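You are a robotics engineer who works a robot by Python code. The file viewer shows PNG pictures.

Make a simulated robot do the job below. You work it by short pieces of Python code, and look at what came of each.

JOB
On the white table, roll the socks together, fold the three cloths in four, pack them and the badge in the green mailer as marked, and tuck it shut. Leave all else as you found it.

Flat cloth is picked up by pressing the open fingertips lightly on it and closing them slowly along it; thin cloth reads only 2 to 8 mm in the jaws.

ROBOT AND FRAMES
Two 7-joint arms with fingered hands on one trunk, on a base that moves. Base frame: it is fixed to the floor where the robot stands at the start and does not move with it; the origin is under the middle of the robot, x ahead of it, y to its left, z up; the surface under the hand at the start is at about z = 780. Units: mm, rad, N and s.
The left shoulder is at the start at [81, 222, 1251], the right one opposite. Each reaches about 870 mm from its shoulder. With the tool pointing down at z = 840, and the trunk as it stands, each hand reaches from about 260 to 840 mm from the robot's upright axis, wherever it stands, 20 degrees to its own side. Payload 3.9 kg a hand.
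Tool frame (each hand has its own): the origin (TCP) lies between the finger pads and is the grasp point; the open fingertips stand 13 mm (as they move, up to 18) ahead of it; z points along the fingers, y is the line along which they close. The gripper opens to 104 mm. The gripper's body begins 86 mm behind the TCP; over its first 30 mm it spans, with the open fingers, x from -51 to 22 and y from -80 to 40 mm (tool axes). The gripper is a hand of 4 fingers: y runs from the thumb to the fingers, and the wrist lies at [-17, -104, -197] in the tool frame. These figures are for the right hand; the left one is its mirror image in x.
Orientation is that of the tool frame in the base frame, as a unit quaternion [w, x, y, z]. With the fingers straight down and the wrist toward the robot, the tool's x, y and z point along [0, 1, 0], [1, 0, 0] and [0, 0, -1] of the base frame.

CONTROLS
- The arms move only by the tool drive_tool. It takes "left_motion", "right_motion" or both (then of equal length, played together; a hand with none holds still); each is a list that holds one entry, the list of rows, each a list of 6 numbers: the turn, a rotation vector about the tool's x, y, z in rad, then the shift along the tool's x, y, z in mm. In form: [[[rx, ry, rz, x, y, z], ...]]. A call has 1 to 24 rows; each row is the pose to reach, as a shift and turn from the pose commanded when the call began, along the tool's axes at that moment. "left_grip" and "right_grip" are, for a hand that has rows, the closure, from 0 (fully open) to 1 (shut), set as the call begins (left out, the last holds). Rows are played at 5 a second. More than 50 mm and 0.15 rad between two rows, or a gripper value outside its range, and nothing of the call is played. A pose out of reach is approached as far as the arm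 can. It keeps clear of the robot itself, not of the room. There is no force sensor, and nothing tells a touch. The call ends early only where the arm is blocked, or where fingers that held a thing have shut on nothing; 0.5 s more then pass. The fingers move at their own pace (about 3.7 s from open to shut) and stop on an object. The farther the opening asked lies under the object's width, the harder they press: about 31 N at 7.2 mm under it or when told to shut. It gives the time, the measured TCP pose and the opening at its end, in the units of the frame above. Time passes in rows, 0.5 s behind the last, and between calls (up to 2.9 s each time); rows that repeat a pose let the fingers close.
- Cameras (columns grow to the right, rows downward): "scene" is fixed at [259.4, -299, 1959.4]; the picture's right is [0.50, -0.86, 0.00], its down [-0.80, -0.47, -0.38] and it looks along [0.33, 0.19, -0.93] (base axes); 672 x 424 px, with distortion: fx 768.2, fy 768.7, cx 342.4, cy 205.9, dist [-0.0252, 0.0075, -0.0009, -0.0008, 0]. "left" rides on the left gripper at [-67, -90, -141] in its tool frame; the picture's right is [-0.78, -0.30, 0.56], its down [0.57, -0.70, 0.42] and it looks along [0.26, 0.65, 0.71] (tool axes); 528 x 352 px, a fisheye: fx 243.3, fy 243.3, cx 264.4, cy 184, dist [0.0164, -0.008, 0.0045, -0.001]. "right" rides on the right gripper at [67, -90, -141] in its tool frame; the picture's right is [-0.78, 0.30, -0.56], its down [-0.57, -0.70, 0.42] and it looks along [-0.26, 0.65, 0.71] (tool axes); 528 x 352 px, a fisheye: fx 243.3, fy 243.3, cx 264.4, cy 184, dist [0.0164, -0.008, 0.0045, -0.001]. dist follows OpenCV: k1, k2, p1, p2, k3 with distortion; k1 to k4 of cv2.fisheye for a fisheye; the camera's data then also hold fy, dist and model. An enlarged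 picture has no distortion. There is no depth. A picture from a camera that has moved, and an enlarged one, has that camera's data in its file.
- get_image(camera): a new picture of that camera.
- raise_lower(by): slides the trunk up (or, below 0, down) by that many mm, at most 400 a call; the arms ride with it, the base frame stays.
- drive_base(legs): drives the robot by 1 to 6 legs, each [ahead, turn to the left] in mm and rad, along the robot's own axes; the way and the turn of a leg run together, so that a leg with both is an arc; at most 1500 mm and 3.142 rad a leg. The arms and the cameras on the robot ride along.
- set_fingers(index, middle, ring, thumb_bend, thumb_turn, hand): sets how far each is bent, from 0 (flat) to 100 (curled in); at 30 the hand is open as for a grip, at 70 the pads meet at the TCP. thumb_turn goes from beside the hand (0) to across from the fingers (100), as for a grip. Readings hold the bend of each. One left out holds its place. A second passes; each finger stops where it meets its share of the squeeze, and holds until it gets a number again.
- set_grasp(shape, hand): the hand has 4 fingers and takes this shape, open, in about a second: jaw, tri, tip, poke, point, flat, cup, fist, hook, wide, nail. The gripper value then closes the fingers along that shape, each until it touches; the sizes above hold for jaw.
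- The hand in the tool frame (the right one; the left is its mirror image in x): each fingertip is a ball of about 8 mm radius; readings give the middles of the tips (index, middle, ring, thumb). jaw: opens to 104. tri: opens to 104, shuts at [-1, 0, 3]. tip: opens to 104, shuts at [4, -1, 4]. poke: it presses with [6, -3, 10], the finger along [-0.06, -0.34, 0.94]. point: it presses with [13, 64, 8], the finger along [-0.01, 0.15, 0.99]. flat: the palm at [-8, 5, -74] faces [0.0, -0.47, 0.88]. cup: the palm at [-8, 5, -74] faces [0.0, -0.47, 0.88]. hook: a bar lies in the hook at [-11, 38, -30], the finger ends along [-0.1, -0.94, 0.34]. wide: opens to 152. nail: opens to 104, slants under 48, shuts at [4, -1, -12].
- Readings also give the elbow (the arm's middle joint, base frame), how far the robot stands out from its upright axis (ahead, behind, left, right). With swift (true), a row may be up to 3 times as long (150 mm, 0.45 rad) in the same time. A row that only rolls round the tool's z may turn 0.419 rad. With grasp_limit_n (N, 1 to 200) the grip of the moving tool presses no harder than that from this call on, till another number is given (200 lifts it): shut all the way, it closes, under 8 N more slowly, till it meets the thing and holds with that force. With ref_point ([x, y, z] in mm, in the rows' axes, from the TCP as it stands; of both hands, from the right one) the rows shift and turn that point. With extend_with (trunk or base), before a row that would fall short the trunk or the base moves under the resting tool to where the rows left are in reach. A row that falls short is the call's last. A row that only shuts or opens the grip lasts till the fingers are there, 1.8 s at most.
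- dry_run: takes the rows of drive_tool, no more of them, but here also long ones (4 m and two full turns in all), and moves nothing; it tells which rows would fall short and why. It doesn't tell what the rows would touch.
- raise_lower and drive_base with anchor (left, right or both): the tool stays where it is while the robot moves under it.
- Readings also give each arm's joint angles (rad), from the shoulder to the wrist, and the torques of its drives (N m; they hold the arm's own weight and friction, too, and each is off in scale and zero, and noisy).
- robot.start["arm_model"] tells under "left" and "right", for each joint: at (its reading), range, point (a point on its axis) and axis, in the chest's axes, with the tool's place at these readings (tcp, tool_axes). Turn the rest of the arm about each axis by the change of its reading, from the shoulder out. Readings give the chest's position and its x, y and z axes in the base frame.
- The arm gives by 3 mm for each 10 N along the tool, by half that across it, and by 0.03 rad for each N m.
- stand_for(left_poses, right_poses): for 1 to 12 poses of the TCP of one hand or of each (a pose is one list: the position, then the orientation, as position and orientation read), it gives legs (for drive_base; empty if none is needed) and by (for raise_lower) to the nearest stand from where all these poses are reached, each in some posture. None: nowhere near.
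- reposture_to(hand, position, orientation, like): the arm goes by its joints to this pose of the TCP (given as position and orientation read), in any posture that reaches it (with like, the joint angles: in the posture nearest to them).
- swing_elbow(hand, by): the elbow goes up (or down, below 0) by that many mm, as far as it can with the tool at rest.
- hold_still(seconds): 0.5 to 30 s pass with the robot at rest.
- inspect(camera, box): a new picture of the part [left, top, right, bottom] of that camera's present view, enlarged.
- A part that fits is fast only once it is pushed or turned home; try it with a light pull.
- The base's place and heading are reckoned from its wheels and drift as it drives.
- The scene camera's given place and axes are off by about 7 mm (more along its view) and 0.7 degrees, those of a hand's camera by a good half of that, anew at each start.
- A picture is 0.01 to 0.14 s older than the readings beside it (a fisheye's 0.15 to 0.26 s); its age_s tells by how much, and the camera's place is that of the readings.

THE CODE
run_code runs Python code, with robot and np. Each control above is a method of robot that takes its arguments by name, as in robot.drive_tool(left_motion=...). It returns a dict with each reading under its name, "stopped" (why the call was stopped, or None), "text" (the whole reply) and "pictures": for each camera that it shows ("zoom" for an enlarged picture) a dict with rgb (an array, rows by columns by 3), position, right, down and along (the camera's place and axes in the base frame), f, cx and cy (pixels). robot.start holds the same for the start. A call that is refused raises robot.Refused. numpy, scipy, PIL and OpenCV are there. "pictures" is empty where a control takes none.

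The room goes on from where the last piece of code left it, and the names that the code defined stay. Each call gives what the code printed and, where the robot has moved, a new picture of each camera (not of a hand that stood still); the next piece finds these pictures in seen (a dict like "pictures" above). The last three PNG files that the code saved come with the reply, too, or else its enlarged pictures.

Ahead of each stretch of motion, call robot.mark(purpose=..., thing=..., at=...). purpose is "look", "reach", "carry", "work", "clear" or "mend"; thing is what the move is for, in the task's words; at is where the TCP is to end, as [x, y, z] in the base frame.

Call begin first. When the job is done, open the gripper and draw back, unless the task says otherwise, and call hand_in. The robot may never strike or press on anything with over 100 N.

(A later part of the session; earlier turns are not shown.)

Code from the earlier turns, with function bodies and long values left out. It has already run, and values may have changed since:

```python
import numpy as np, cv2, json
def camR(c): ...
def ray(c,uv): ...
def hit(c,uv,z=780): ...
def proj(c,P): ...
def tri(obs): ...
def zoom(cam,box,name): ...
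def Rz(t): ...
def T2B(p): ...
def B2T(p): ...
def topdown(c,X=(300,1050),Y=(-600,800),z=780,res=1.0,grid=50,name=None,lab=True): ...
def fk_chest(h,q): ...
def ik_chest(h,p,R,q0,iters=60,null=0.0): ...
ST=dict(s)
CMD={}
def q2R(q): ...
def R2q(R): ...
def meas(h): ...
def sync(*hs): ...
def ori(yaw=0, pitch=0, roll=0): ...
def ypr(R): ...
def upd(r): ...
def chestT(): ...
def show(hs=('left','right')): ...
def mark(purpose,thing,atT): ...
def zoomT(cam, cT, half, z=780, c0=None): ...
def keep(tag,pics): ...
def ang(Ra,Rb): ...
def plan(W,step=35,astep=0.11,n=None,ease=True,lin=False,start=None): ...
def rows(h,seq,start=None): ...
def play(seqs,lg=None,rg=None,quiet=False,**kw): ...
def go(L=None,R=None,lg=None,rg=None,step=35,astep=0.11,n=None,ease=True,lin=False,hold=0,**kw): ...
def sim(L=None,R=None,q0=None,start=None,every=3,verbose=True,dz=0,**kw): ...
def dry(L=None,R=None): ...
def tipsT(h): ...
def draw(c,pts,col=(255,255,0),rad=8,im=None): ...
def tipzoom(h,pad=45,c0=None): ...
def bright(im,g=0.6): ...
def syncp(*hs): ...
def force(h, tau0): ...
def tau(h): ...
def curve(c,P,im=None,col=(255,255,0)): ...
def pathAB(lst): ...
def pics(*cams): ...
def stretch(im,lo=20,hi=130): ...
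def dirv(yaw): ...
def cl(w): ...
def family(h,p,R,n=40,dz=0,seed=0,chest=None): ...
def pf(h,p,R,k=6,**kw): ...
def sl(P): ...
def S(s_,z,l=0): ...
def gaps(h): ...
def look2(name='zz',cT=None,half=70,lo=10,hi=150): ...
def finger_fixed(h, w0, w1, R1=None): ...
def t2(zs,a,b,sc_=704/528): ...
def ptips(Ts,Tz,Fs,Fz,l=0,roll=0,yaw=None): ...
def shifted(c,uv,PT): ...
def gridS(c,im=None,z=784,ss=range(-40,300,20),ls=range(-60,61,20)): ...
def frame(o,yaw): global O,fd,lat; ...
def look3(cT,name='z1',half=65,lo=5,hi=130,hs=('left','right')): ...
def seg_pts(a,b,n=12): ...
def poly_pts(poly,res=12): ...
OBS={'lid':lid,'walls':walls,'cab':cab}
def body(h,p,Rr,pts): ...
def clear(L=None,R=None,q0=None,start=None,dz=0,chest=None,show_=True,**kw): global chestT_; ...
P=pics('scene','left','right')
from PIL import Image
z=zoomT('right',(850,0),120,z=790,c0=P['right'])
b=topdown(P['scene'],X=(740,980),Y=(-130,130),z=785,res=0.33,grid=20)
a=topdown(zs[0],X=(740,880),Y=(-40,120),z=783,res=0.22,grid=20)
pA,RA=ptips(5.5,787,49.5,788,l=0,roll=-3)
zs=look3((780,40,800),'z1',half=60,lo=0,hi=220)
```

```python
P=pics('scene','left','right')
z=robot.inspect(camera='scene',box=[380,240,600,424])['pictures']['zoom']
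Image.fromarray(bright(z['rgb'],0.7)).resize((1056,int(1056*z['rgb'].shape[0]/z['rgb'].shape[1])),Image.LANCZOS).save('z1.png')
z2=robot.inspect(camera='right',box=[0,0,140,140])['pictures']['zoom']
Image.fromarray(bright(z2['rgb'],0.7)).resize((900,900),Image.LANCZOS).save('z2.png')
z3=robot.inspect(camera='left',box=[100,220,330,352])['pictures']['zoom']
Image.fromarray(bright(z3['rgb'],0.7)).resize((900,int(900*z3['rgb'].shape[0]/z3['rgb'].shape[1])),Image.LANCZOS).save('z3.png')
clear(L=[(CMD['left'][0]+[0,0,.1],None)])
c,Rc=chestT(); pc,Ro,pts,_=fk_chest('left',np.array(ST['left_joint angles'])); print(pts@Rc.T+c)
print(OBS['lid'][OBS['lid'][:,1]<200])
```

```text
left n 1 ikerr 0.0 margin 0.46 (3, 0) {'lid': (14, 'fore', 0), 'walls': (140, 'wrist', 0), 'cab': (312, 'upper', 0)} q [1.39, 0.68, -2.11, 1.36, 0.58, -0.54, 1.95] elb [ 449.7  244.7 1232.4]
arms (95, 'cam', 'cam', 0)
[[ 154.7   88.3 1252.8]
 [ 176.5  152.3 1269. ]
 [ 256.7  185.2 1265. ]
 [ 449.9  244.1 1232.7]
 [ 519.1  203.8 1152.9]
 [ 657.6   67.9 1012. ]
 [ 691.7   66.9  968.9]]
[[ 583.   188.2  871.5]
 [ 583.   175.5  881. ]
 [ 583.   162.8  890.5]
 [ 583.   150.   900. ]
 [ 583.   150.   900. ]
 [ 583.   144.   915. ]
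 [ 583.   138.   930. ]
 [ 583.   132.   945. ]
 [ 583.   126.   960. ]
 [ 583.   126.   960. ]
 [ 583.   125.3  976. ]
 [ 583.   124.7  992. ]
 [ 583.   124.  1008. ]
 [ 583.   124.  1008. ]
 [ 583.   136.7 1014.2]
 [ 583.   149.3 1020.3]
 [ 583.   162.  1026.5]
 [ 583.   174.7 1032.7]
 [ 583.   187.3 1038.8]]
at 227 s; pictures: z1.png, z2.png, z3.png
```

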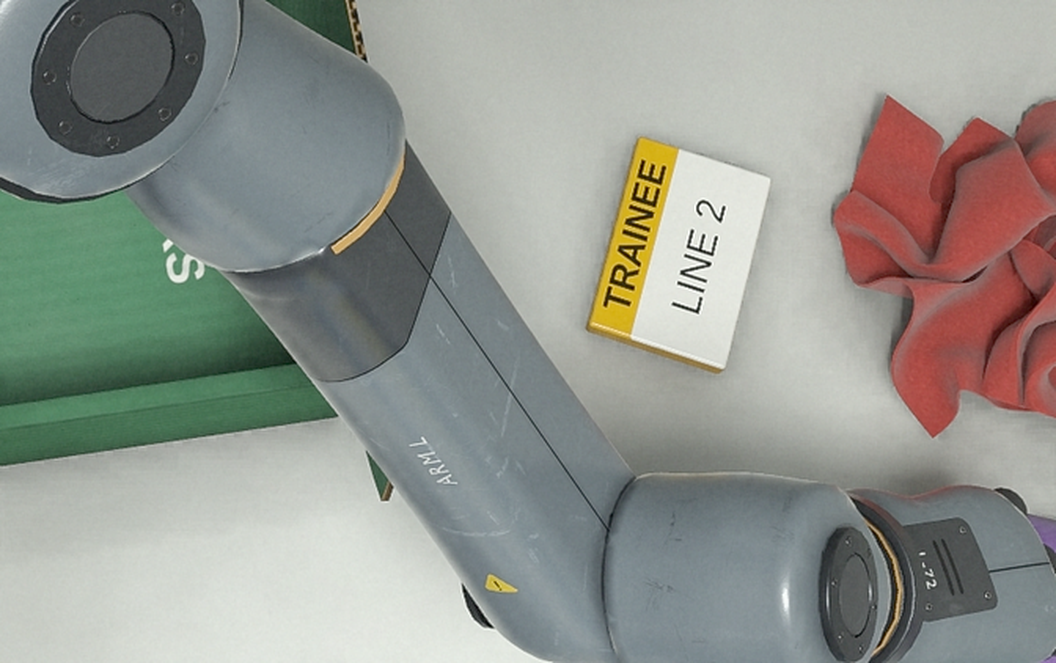

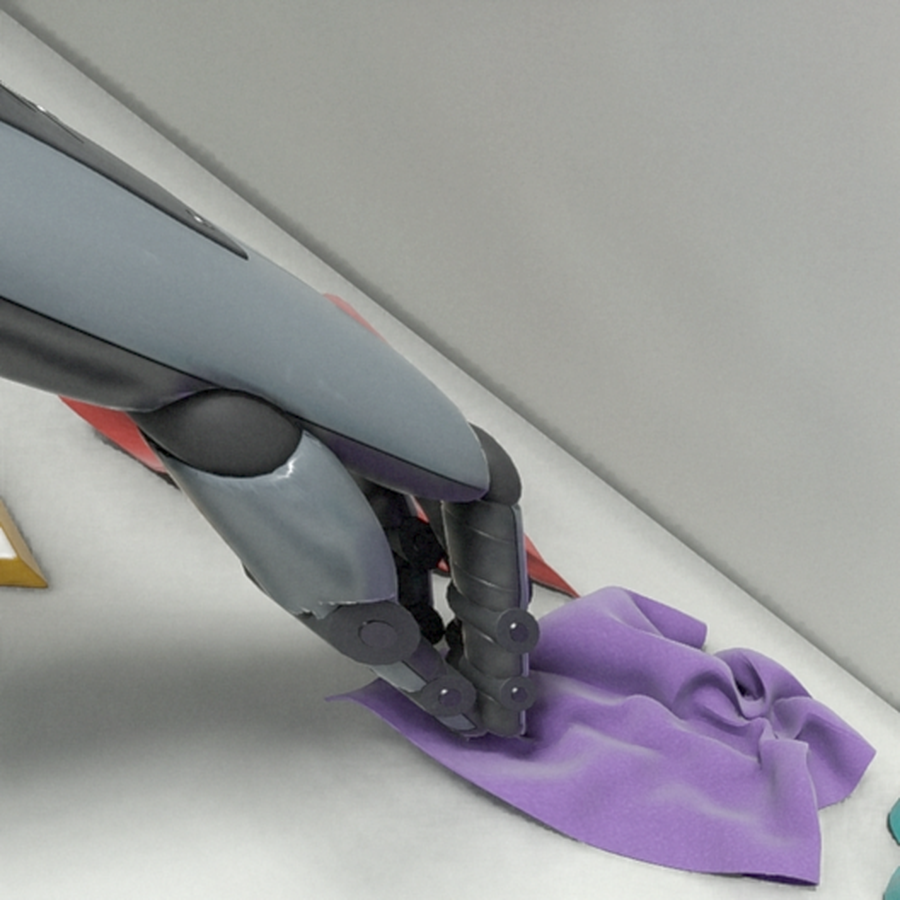

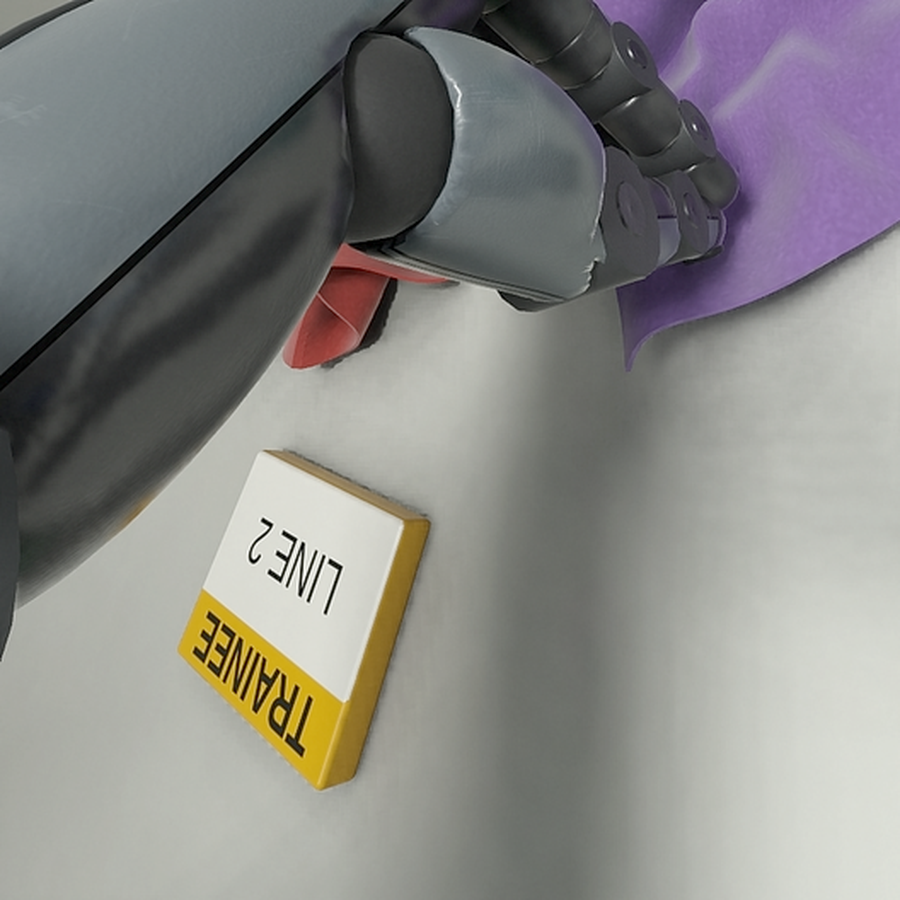

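```python
def body(h,p,Rr,pts):
    c,Rc=chestT_; W=pts@Rc.T+c; sx=1 if h=='right' else -1
    T=lambda v:p+Rr@np.array([v[0]*sx,v[1],v[2]])
    mid=W[4]+(W[5]-W[4])*0.3
    parts=[('upper',seg_pts(W[2],W[3]),58),('elbow',seg_pts(W[3],W[4],4),58),('fore1',seg_pts(W[4],mid,4),52),('fore2',seg_pts(mid,W[5]),45),('wrist',seg_pts(W[5],W[6],3),55),('palm',seg_pts(W[6],T([-13,-10,-80]),4),42),('cam',np.array([T([67,-90,-141])]),30),
      ('fing',np.vstack([seg_pts(T([x,35,-50]),T([x,12,0]),4) for x in(10,-35)]),14),('thumb',seg_pts(T([0,-55,-60]),T([0,-15,0]),4),18)]
    return parts
clear(L=[(CMD['left'][0]+[0,0,.1],None)])
clear(L=[(pA,RA)])
zb=robot.inspect(camera='scene',box=[270,30,490,400])['pictures']['zoom']
print(zb['rgb'].shape)
Image.fromarray(bright(zb['rgb'],0.7)).resize((zb['rgb'].shape[1]*2,zb['rgb'].shape[0]*2),Image.LANCZOS).save('z1.png')
zl=zoomT('left',(830,-20),150,z=785,c0=P['left']); zr=zoomT('right',(830,-20),150,z=785,c0=P['right'])
a=topdown(zl,X=(700,1000),Y=(-160,130),z=784,res=0.4,grid=20)
b=topdown(zr,X=(700,1000),Y=(-160,130),z=786,res=0.4,grid=20)
Image.fromarray(np.hstack([a,b])).save('td.png')
```

```text
left n 1 ikerr 0.0 margin 0.46 (3, 0) {'lid': (0, 'fore1', 0), 'walls': (140, 'wrist', 0), 'cab': (320, 'upper', 0)} q [1.39, 0.68, -2.11, 1.36, 0.58, -0.54, 1.95] elb [ 449.7  244.7 1232.4]
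arms (95, 'cam', 'cam', 0)
left n 2 ikerr 0.1 margin 0.42 (3, 1) {'lid': (0, 'fore1', 0), 'walls': (145, 'wrist', 0), 'cab': (318, 'upper', 1)} q [1.33, 0.51, -2.15, 1.04, 0.75, -0.41, 1.83] elb [ 453.7  203.7 1197.9]
arms (108, 'cam', 'cam', 0)
(422, 672, 3)
at 227 s; pictures: z1.png, td.png
```

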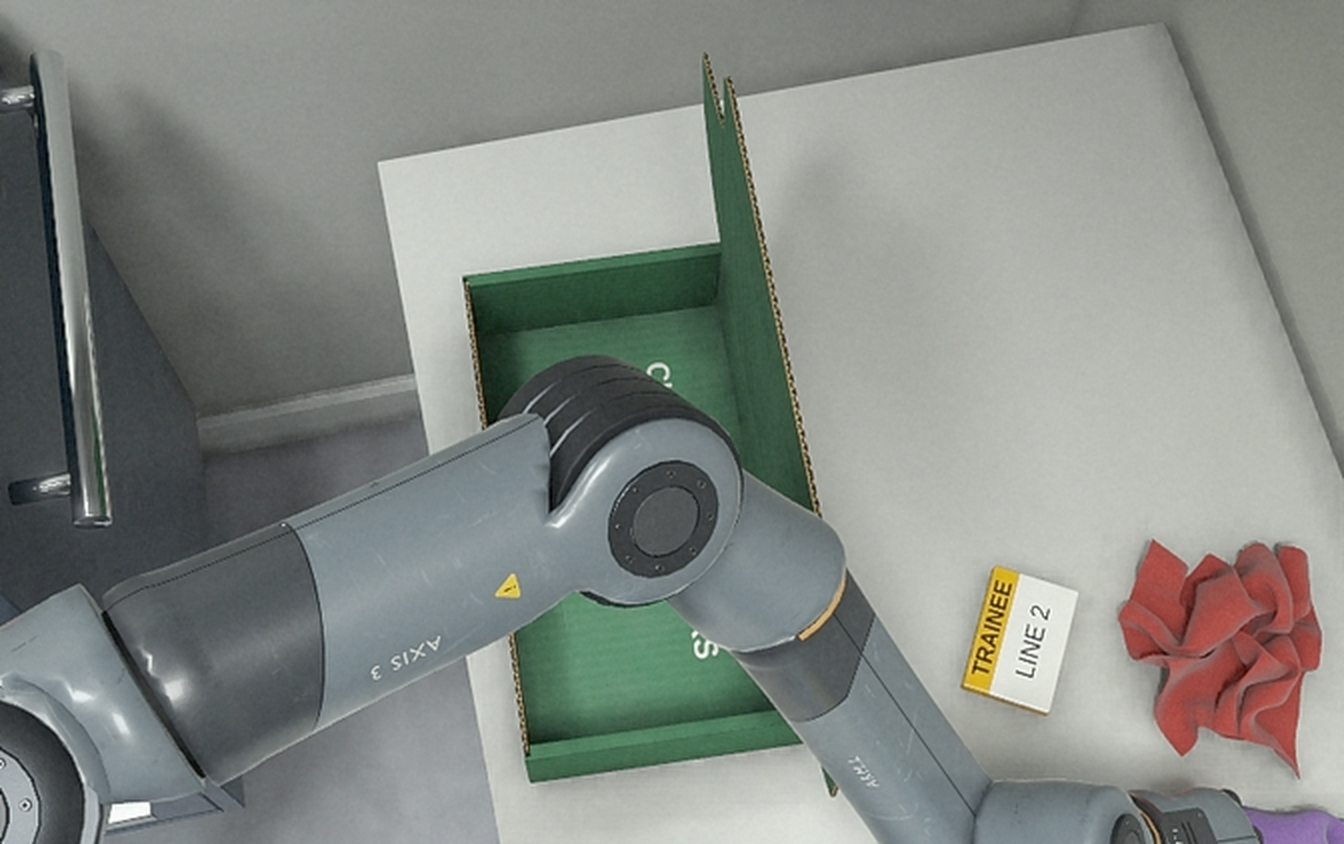

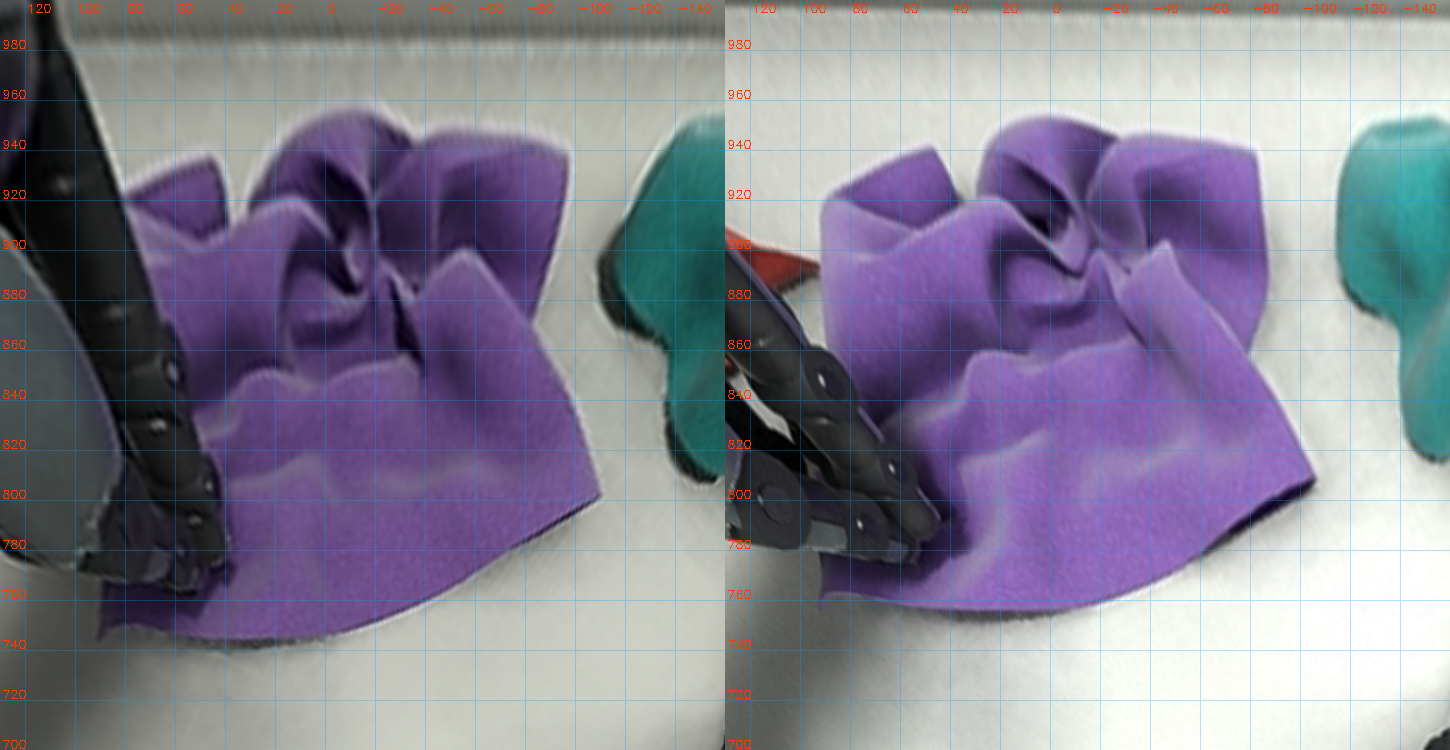

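```python
for nm,uv,zz in [('FL',(464,277),862),('FR',(526,745),862),('FRb',(530,781),781),('BL',(720,243),862),('Rw',(770,711),862),('lidTL',(728,78),1122),('lidTop',(818,513),1122),('flapL',(705,53),1007),('flapR',(836,795),1007)]:
    print(nm,B2T(hit(zb,np.array(uv)/2,zz)))
OBS0={k:v.copy() for k,v in OBS.items()}
```

```text
FL [418.2 546.5 862. ]
FR [401.3 216.8 862. ]
FRb [399.9 208.8 781. ]
BL [599.4 537.7 862. ]
Rw [556.4 207.9 862. ]
lidTL [ 578.7  509.7 1122. ]
lidTop [ 565.6  250.9 1122. ]
flapL [ 593.6  601.3 1007. ]
flapR [ 559.4  128.7 1007. ]
at 227 s; pictures: none, as the robot has not moved
```

```python
l0=OBS0['lid'].copy()
la=l0.copy(); la[:,1]+=6; la[:,0]=565+(la[:,1]-196)*0.05            # lid upright
lb=la.copy(); lb[:,0]-=(lb[:,2]-862)/260*20                            # lid as it leans now
OBS['lid']=np.vstack([la,lb])
w=OBS0['walls'].copy(); w[:,1]+=11; w[:,0]+=-16+(w[:,1]-199)*0.05; OBS['walls']=w
for yaw in (0,15,30):
  for y in (-15,-35):
    Rr=ori(yaw,0,-3)
    print(yaw,y)
    W=[((780,y,820),Rr),((790,y,792),Rr)]
    sq=plan({'left':W})
    q=clear(L=W)
    st={'left':(np.array([790,y,792.]),Rr),'right':CMD['right']}
    clear(L=[((790,y,792.1),Rr)],q0=q,start=st)
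    clear(L=[((650,y,792),Rr),((510,y,792),Rr)],q0=q,start=st)
```

```text
0 -15
left n 4 ikerr 0.0 margin 0.43 (3, 3) {'lid': (-6, 'elbow', 0), 'walls': (174, 'wrist', 0), 'cab': (323, 'upper', 0)} q [1.36, 0.42, -2.13, 1.06, 0.81, -0.47, 1.8] elb [ 457.5  176.1 1198.5]
arms (58, 'cam', 'cam', 1)
left n 1 ikerr 0.1 margin 0.43 (3, 0) {'lid': (26, 'elbow', 0), 'walls': (189, 'fore2', 0), 'cab': (323, 'upper', 0)} q [1.36, 0.42, -2.13, 1.06, 0.81, -0.47, 1.8] elb [ 457.5  176.1 1198.5]
arms (80, 'cam', 'cam', 0)
left n 9 ikerr 0.1 margin 0.39 (3, 8) {'lid': (3, 'elbow', 2), 'walls': (151, 'wrist', 4), 'cab': (306, 'upper', 8)} q [1.27, 0.78, -2.17, 2.06, 0.12, -1.13, 2.34] elb [ 430.   281.1 1207.3]
arms (65, 'cam', 'cam', 1)
0 -35
left n 5 ikerr 0.0 margin 0.44 (3, 4) {'lid': (-6, 'elbow', 0), 'walls': (173, 'wrist', 0), 'cab': (323, 'upper', 0)} q [1.36, 0.36, -2.13, 1.02, 0.85, -0.49, 1.78] elb [ 457.3  161.4 1194.3]
arms (45, 'cam', 'cam', 2)
left n 1 ikerr 0.1 margin 0.44 (3, 0) {'lid': (38, 'fore1', 0), 'walls': (197, 'fore1', 0), 'cab': (324, 'upper', 0)} q [1.36, 0.36, -2.13, 1.02, 0.85, -0.49, 1.78] elb [ 457.3  161.4 1194.3]
arms (67, 'cam', 'palm', 0)
left n 9 ikerr 0.1 margin 0.39 (3, 8) {'lid': (15, 'elbow', 2), 'walls': (170, 'wrist', 8), 'cab': (310, 'upper', 8)} q [1.29, 0.71, -2.17, 2.04, 0.17, -1.15, 2.36] elb [ 438.9  261.1 1206.5]
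arms (54, 'cam', 'cam', 1)
15 -15
left n 4 ikerr 0.0 margin 0.47 (3, 0) {'lid': (-3, 'elbow', 0), 'walls': (176, 'wrist', 0), 'cab': (323, 'upper', 3)} q [1.35, 0.36, -2.08, 1.03, 0.88, -0.69, 1.93] elb [ 456.3  161.3 1190.6]
arms (54, 'cam', 'cam', 1)
left n 1 ikerr 0.1 margin 0.49 (3, 0) {'lid': (38, 'fore1', 0), 'walls': (197, 'fore1', 0), 'cab': (323, 'upper', 0)} q [1.35, 0.36, -2.08, 1.03, 0.88, -0.69, 1.93] elb [ 456.3  161.3 1190.6]
arms (64, 'wrist', 'cam', 0)
left n 9 ikerr 0.1 margin 0.37 (3, 8) {'lid': (22, 'elbow', 2), 'walls': (156, 'fing', 7), 'cab': (314, 'upper', 8)} q [1.33, 0.67, -2.19, 2.06, 0.31, -1.29, 2.57] elb [ 444.9  248.4 1211.8]
arms (53, 'cam', 'cam', 2)
15 -35
left n 5 ikerr 0.0 margin 0.47 (3, 0) {'lid': (-4, 'elbow', 0), 'walls': (174, 'wrist', 0), 'cab': (323, 'upper', 0)} q [1.34, 0.3, -2.07, 0.98, 0.91, -0.7, 1.91] elb [ 454.9  145.5 1185.4]
arms (39, 'wrist', 'cam', 3)
left n 1 ikerr 0.1 margin 0.49 (3, 0) {'lid': (48, 'fore1', 0), 'walls': (205, 'fore1', 0), 'cab': (324, 'upper', 0)} q [1.34, 0.3, -2.07, 0.98, 0.91, -0.7, 1.91] elb [ 454.9  145.5 1185.4]
arms (46, 'wrist', 'cam', 0)
left n 9 ikerr 0.1 margin 0.39 (3, 8) {'lid': (35, 'elbow', 3), 'walls': (176, 'fing', 7), 'cab': (318, 'upper', 8)} q [1.35, 0.6, -2.18, 2.03, 0.37, -1.3, 2.58] elb [ 450.8  229.  1210.3]
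arms (38, 'wrist', 'cam', 1)
30 -15
left n 7 ikerr 0.0 margin 0.47 (3, 0) {'lid': (-9, 'elbow', 0), 'walls': (165, 'wrist', 0), 'cab': (322, 'upper', 0)} q [1.32, 0.27, -2.02, 0.93, 0.98, -0.88, 2.03] elb [ 452.2  137.8 1177.8]
arms (32, 'wrist', 'cam', 5)
left n 1 ikerr 0.1 margin 0.54 (3, 0) {'lid': (51, 'fore1', 0), 'walls': (207, 'fore1', 0), 'cab': (322, 'upper', 0)} q [1.32, 0.27, -2.02, 0.93, 0.98, -0.88, 2.03] elb [ 452.2  137.8 1177.8]
arms (41, 'wrist', 'cam', 0)
left n 9 ikerr 0.1 margin 0.25 (7, 8) {'lid': (39, 'elbow', 3), 'walls': (151, 'fing', 7), 'cab': (318, 'upper', 8)} q [1.35, 0.58, -2.15, 2.04, 0.53, -1.41, 2.75] elb [ 452.2  223.1 1209.7]
arms (31, 'wrist', 'cam', 1)
30 -35
left n 7 ikerr 0.1 margin 0.47 (3, 0) {'lid': (-8, 'elbow', 0), 'walls': (168, 'wrist', 0), 'cab': (322, 'upper', 0)} q [1.32, 0.21, -2.02, 0.86, 1.01, -0.89, 2.0] elb [ 448.5  119.8 1171.4]
arms (15, 'wrist', 'cam', 5)
left n 1 ikerr 0.1 margin 0.55 (3, 0) {'lid': (59, 'elbow', 0), 'walls': (216, 'fore1', 0), 'cab': (323, 'upper', 0)} q [1.32, 0.21, -2.02, 0.86, 1.01, -0.89, 2.0] elb [ 448.5  119.8 1171.4]
arms (25, 'wrist', 'cam', 0)
left n 9 ikerr 0.1 margin 0.24 (7, 8) {'lid': (50, 'elbow', 3), 'walls': (171, 'fing', 6), 'cab': (321, 'upper', 8)} q [1.36, 0.52, -2.14, 2.0, 0.57, -1.41, 2.76] elb [ 455.9  204.3 1207.7]
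arms (13, 'wrist', 'cam', 1)
at 227 s; pictures: none, as the robot has not moved
```

```python
Rr=ori(15,1.2,-3)
p0=np.array([797,-24,792.3]); p1=np.array([500,-62,792.3])
W1=[((779,10,822),ori(7,1,-3)),(p0+[0,0,18],Rr),(p0,Rr)]
W2=[((650,-34,792.3),Rr),(p1,Rr)]
q=clear(L=W1,step=22); clear(L=W2,q0=q,start={'left':(p0,Rr),'right':CMD['right']})
mark('reach','purple cloth',p0)
go(L=W1,lg=cl(44),step=22,hold=1)
print(tipsT('left'))
P=pics('scene','left','right')
```

```text
left n 6 ikerr 0.0 margin 0.46 (3, 0) {'lid': (-10, 'elbow', 0), 'walls': (166, 'wrist', 0), 'cab': (322, 'upper', 0)} q [1.34, 0.32, -2.08, 0.97, 0.89, -0.69, 1.93] elb [ 454.7  149.8 1184.6]
arms (53, 'wrist', 'cam', 4)
left n 10 ikerr 0.1 margin 0.4 (7, 9) {'lid': (33, 'elbow', 3), 'walls': (184, 'palm', 5), 'cab': (318, 'upper', 9)} q [1.33, 0.51, -2.15, 2.01, 0.4, -1.37, 2.6] elb [ 453.7  205.2 1199. ]
arms (46, 'wrist', 'cam', 1)
left p [796.9 -24.1 793.2] ypr [15.3  0.8 -2.8] w 41.8 dcmd [-0.1 -0.1  0.9] elb [ 454.7  149.1 1184.9] q [1.34, 0.31, -2.08, 0.96, 0.91, -0.7, 1.91]
chest [  80.5  -63.4 1252.6] head -1.4 t 228.3 stopped None
[[827.3 -25.4 790.5]
 [822.3  -6.1 789.3]
 [817.8  14.6 792.6]
 [767.  -32.8 789.9]]
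at 228 s; pictures: scene, left
```

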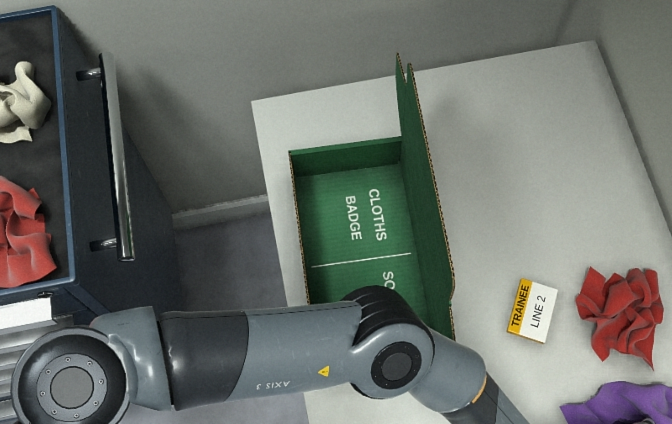

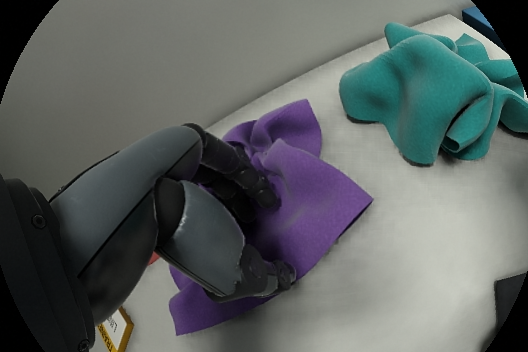

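```python
zl=zoomT('left',(830,-20),150,z=785,c0=P['left']); zr=zoomT('right',(830,-20),150,z=785,c0=P['right'])
a=topdown(zl,X=(700,1000),Y=(-160,130),z=784,res=0.4,grid=20)
b=topdown(zr,X=(700,1000),Y=(-160,130),z=786,res=0.4,grid=20)
Image.fromarray(np.hstack([a,b])).save('td.png')
zb=robot.inspect(camera='scene',box=[270,30,490,400])['pictures']['zoom']
Image.fromarray(bright(zb['rgb'],0.7)).resize((zb['rgb'].shape[1]*2,zb['rgb'].shape[0]*2),Image.LANCZOS).save('z1.png')
```

```text
at 228 s; pictures: td.png, z1.png
```

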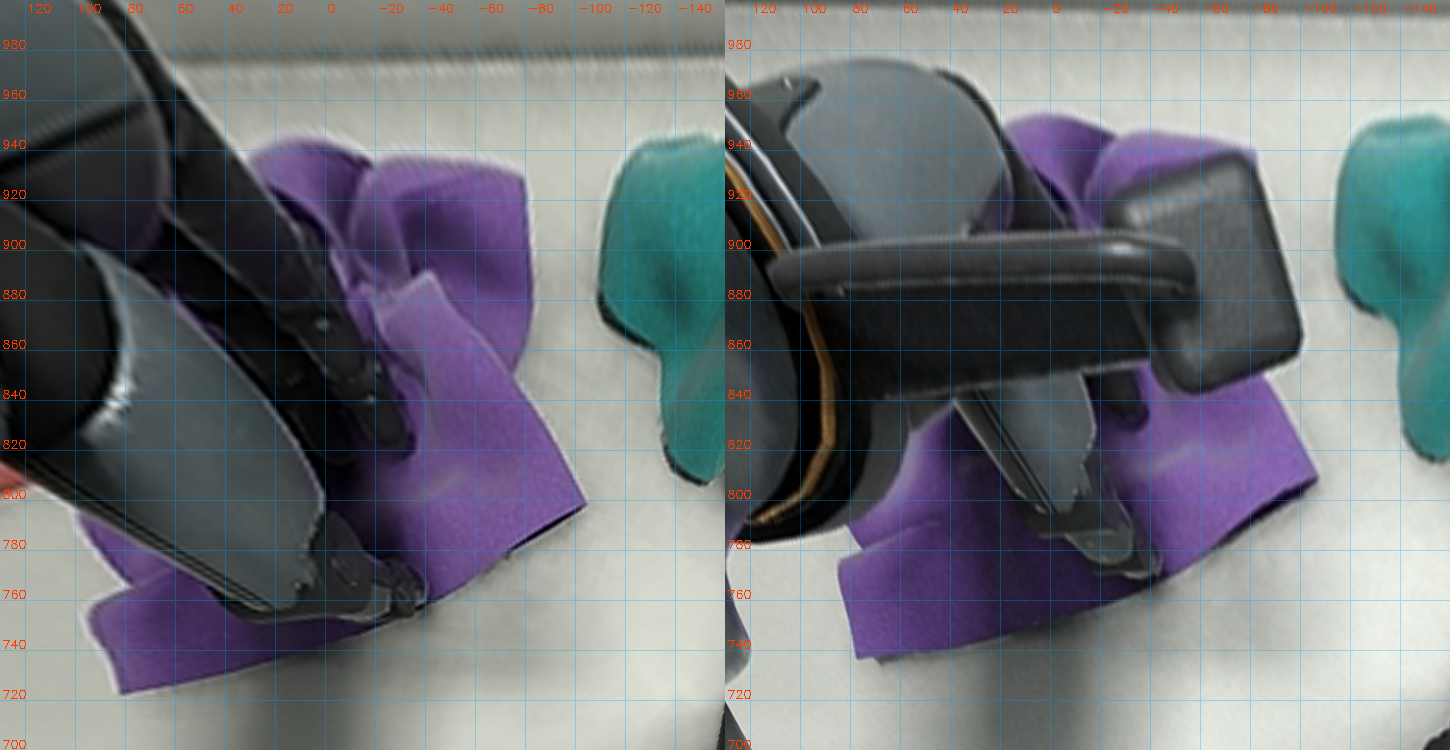

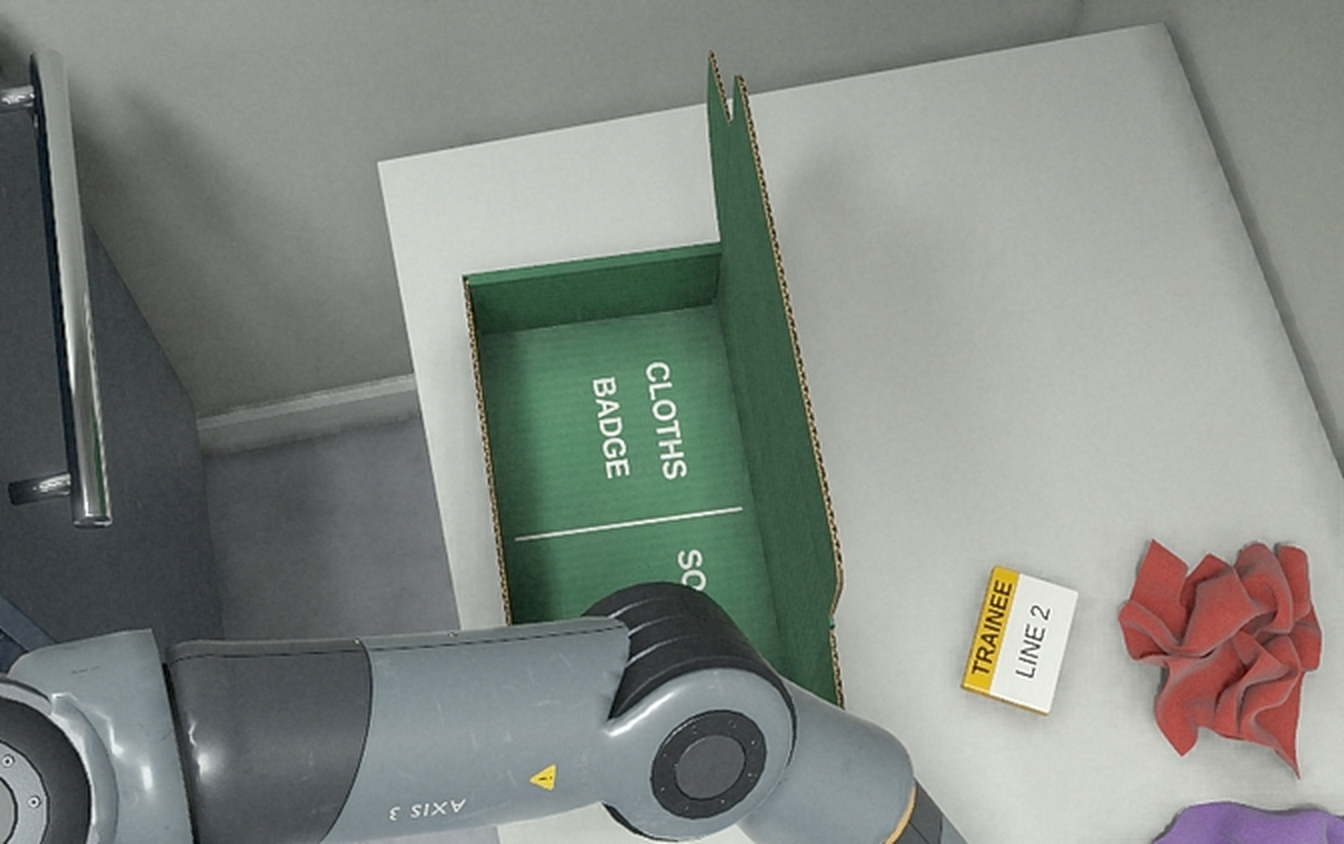

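```python
W2=[((770,-26,791.0),ori(15,1.2,-3)),((620,-34,791.0),ori(12,1.2,-3)),((478,-45,791.0),ori(-6,1.2,-3))]
clear(L=W2)
mark('carry','purple cloth',W2[-1][0])
go(L=W2,step=30)
print(tipsT('left'))
P=pics('left','right')
a=topdown(P['left'],X=(360,760),Y=(-260,160),z=784,res=0.5,grid=50,name='td')
```

```text
left n 11 ikerr 0.1 margin 0.28 (3, 10) {'lid': (31, 'elbow', 3), 'walls': (171, 'wrist', 10), 'cab': (318, 'upper', 10)} q [1.36, 0.64, -2.29, 2.09, 0.08, -1.16, 2.45] elb [ 447.6  241.2 1216.8]
arms (45, 'wrist', 'cam', 1)
left p [479.6 -46.2 793.9] ypr [-6.   0.9 -3.1] w 43.7 dcmd [ 1.6 -1.2  2.9] elb [ 436.4  262.8 1198.2] q [1.26, 0.7, -2.19, 2.09, 0.07, -1.18, 2.33]
chest [  81.1  -63.8 1252. ] head -1.4 t 231.1 stopped None
[[507.4 -58.6 791.3]
 [509.8 -38.8 790. ]
 [513.  -17.8 793.2]
 [448.5 -43.5 790.5]]
at 231 s; pictures: scene, left, td.png
```

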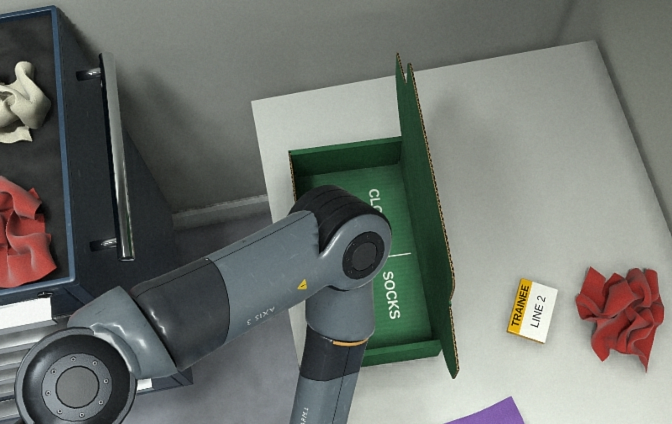

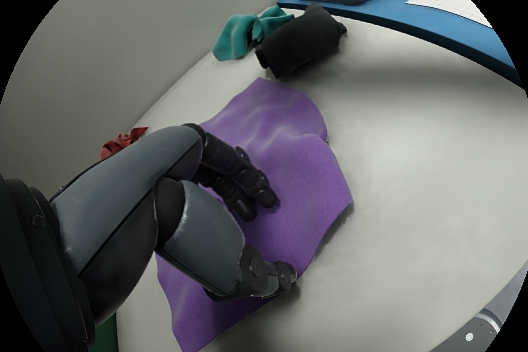

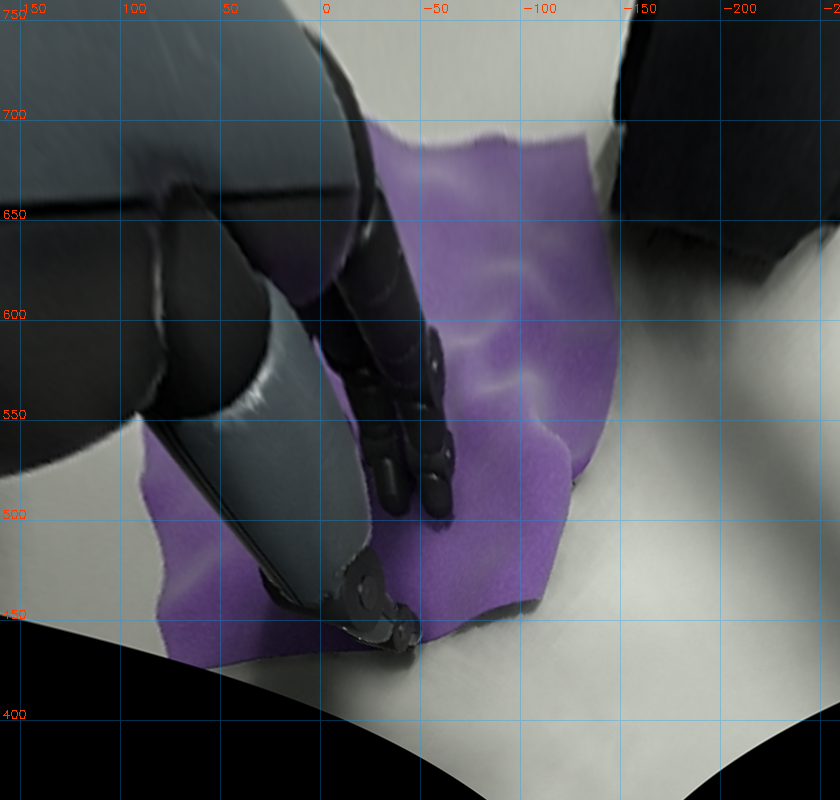

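```python
z=zoomT('left',(500,-110),75,z=785,c0=P['left'])
Image.fromarray(bright(z['rgb'],0.8)).resize((1056,int(1056*z['rgb'].shape[0]/z['rgb'].shape[1])),Image.LANCZOS).save('z1.png')
Image.fromarray(P['right']['rgb']).resize((1056,704),Image.LANCZOS).save('z2.png')
```

```text
at 231 s; pictures: z1.png, z2.png
```

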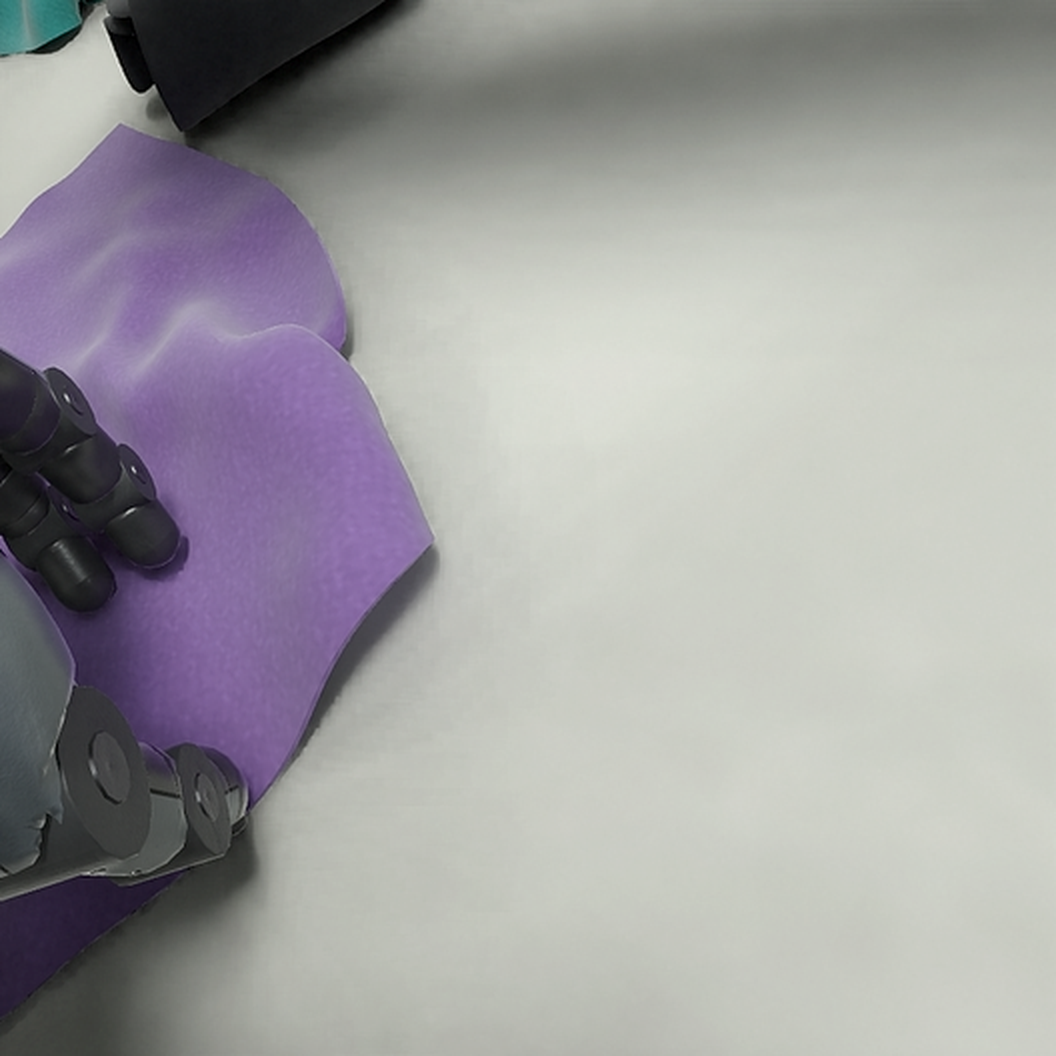

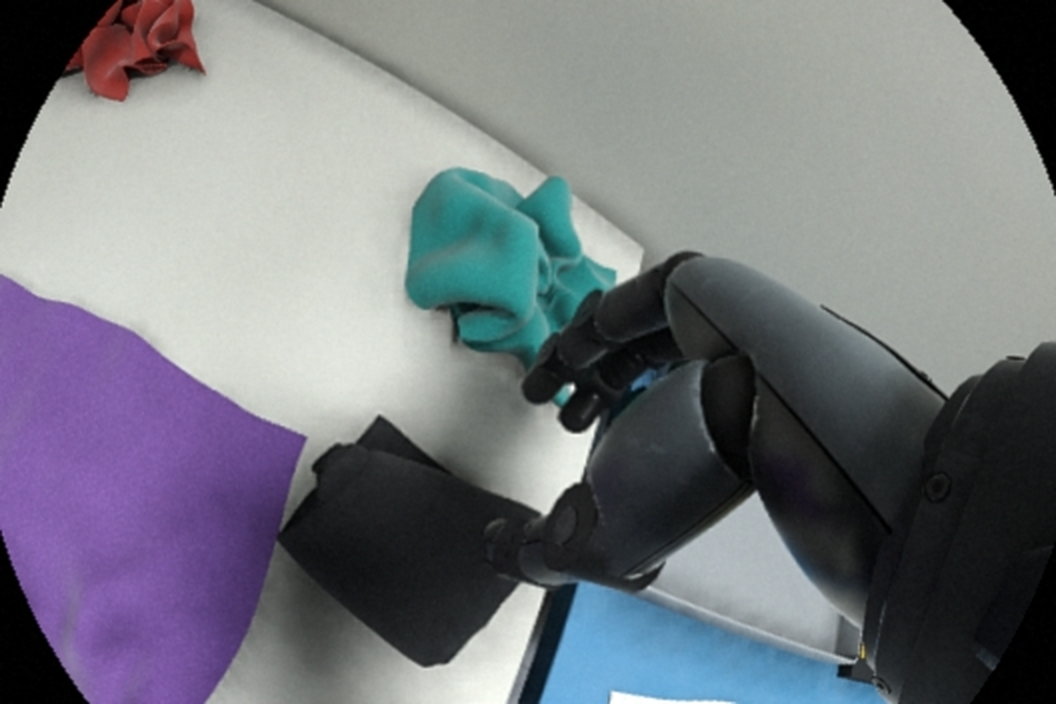

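```python
for dz in (130,180):
  for yw in (25,):
    print('dz',dz,'yaw',yw)
    st={h:(CMD[h][0]+[0,0,dz],CMD[h][1]) for h in CMD}
    Ls=[((450,58,830),ori(-yw,0,-3)),((450,58,791),None)]
    Rs=[((490,-100,830),ori(yw,0,3)),((490,-100,793),None)]
    q=clear(L=Ls,R=Rs,dz=dz,start=st)
    st={'left':(np.array(Ls[-1][0],float),Ls[0][1]),'right':(np.array(Rs[-1][0],float),Rs[0][1])}
    q=clear(L=[((430,55,860),None),((430,50,930),None)],R=[((450,-115,860),None),((440,-125,930),None)],dz=dz,start=st,q0=q)
    st={'left':(np.array((430,50,930),float),Ls[0][1]),'right':(np.array((440,-125,930),float),Rs[0][1])}
    q=clear(L=[((510,50,880),None),((560,50,796),None)],R=[((520,-125,880),None),((570,-125,798),None)],dz=dz,start=st,q0=q)
```

```text
dz 130 yaw 25
left n 11 ikerr 0.0 margin 0.18 (3, 7) {'lid': (76, 'fing', 5), 'walls': (65, 'wrist', 10), 'cab': (283, 'fore2', 10)} q [1.02, 0.8, -2.35, 1.67, -0.6, -0.72, 2.49] elb [ 391.8  309.  1277.8]
right n 11 ikerr 0.0 margin 0.57 (4, 4) {'lid': (208, 'fing', 7), 'walls': (263, 'cam', 10), 'cab': (489, 'cam', 8)} q [-0.01, 0.4, -0.96, 1.57, -0.15, -0.66, 0.71] elb [ 156.4 -378.  1105.8]
arms (62, 'cam', 'cam', 6)
left n 6 ikerr 0.2 margin 0.1 (3, 5) {'lid': (83, 'fing', 5), 'walls': (75, 'wrist', 0), 'cab': (283, 'wrist', 0)} q [1.33, 1.06, -2.46, 2.21, -0.44, -0.84, 2.27] elb [ 390.9  347.4 1380.4]
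right n 6 ikerr 0.0 margin 0.33 (4, 5) {'lid': (228, 'fing', 0), 'walls': (267, 'fing', 0), 'cab': (482, 'cam', 1)} q [-0.15, 0.64, -0.93, 2.18, -0.09, -1.0, 0.66] elb [ 113.3 -440.8 1136.6]
arms (74, 'cam', 'cam', 0)
left n 7 ikerr 0.0 margin 0.12 (3, 0) {'lid': (3, 'wrist', 6), 'walls': (74, 'wrist', 6), 'cab': (332, 'wrist', 0)} q [1.05, 0.75, -2.21, 1.41, -0.53, -0.44, 2.47] elb [ 403.8  292.5 1280.2]
right n 7 ikerr 0.0 margin 0.38 (4, 0) {'lid': (223, 'fing', 2), 'walls': (288, 'cam', 6), 'cab': (503, 'cam', 0)} q [0.18, 0.4, -0.92, 1.42, 0.09, -0.63, 0.59] elb [ 216.8 -377.3 1114. ]
arms (84, 'cam', 'cam', 6)
dz 180 yaw 25
left n 12 ikerr 0.0 margin 0.19 (3, 7) {'lid': (70, 'fing', 6), 'walls': (65, 'wrist', 11), 'cab': (284, 'wrist', 11)} q [0.91, 0.69, -2.33, 1.44, -0.67, -0.67, 2.59] elb [ 381.7  289.4 1289.5]
right n 12 ikerr 0.0 margin 0.64 (4, 4) {'lid': (207, 'fing', 8), 'walls': (263, 'cam', 11), 'cab': (489, 'cam', 9)} q [0.01, 0.31, -0.95, 1.33, -0.23, -0.51, 0.76] elb [ 163.1 -354.8 1149.6]
arms (61, 'cam', 'cam', 7)
left n 6 ikerr 0.0 margin 0.14 (3, 5) {'lid': (83, 'fing', 5), 'walls': (74, 'wrist', 0), 'cab': (283, 'wrist', 0)} q [1.21, 0.96, -2.43, 2.04, -0.49, -0.84, 2.35] elb [ 397.3  333.  1391.2]
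right n 6 ikerr 0.0 margin 0.49 (4, 5) {'lid': (228, 'fing', 0), 'walls': (267, 'fing', 0), 'cab': (482, 'cam', 1)} q [-0.16, 0.61, -0.95, 2.02, -0.14, -0.86, 0.7] elb [ 112.3 -433.2 1182.1]
arms (74, 'cam', 'cam', 0)
left n 7 ikerr 0.1 margin 0.16 (3, 0) {'lid': (3, 'wrist', 6), 'walls': (74, 'wrist', 6), 'cab': (332, 'wrist', 0)} q [0.92, 0.64, -2.15, 1.16, -0.7, -0.36, 2.61] elb [ 389.1  273.  1286.3]
right n 7 ikerr 0.0 margin 0.55 (4, 0) {'lid': (223, 'fing', 2), 'walls': (288, 'cam', 6), 'cab': (503, 'cam', 0)} q [0.21, 0.32, -0.95, 1.18, 0.04, -0.47, 0.64] elb [ 226.8 -353.9 1159.9]
arms (84, 'cam', 'cam', 6)
at 231 s; pictures: none, as the robot has not moved
```

```python
mark('clear','purple cloth',CMD['left'][0]+[0,0,140])
upd(robot.raise_lower(by=140)); sync(); show()
P=pics('left','right','scene')
a=topdown(P['left'],X=(380,760),Y=(-220,160),z=783,res=0.5,grid=50)
b=topdown(P['right'],X=(380,760),Y=(-220,160),z=785,res=0.5,grid=50)
Image.fromarray(np.hstack([a,b])).save('td.png')
```

```text
left p [478.1 -45.5 930.8] ypr [-5.9  0.9 -3.1] w 43.2 dcmd [0. 0. 0.] elb [ 435.9  262.  1336.1] q [1.26, 0.7, -2.2, 2.09, 0.06, -1.18, 2.34]
right p [ 705.1 -215.5 1022.9] ypr [-4.1 -6.3  2. ] w 49.0 dcmd [0. 0. 0.] elb [ 308.4 -372.8 1162.8] q [0.48, 0.39, -0.54, 1.6, 0.26, -1.36, 0.73]
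chest [  81.5  -63.4 1392.2] head -1.4 t 233.4 stopped None
at 233 s; pictures: scene, right, left, td.png
```

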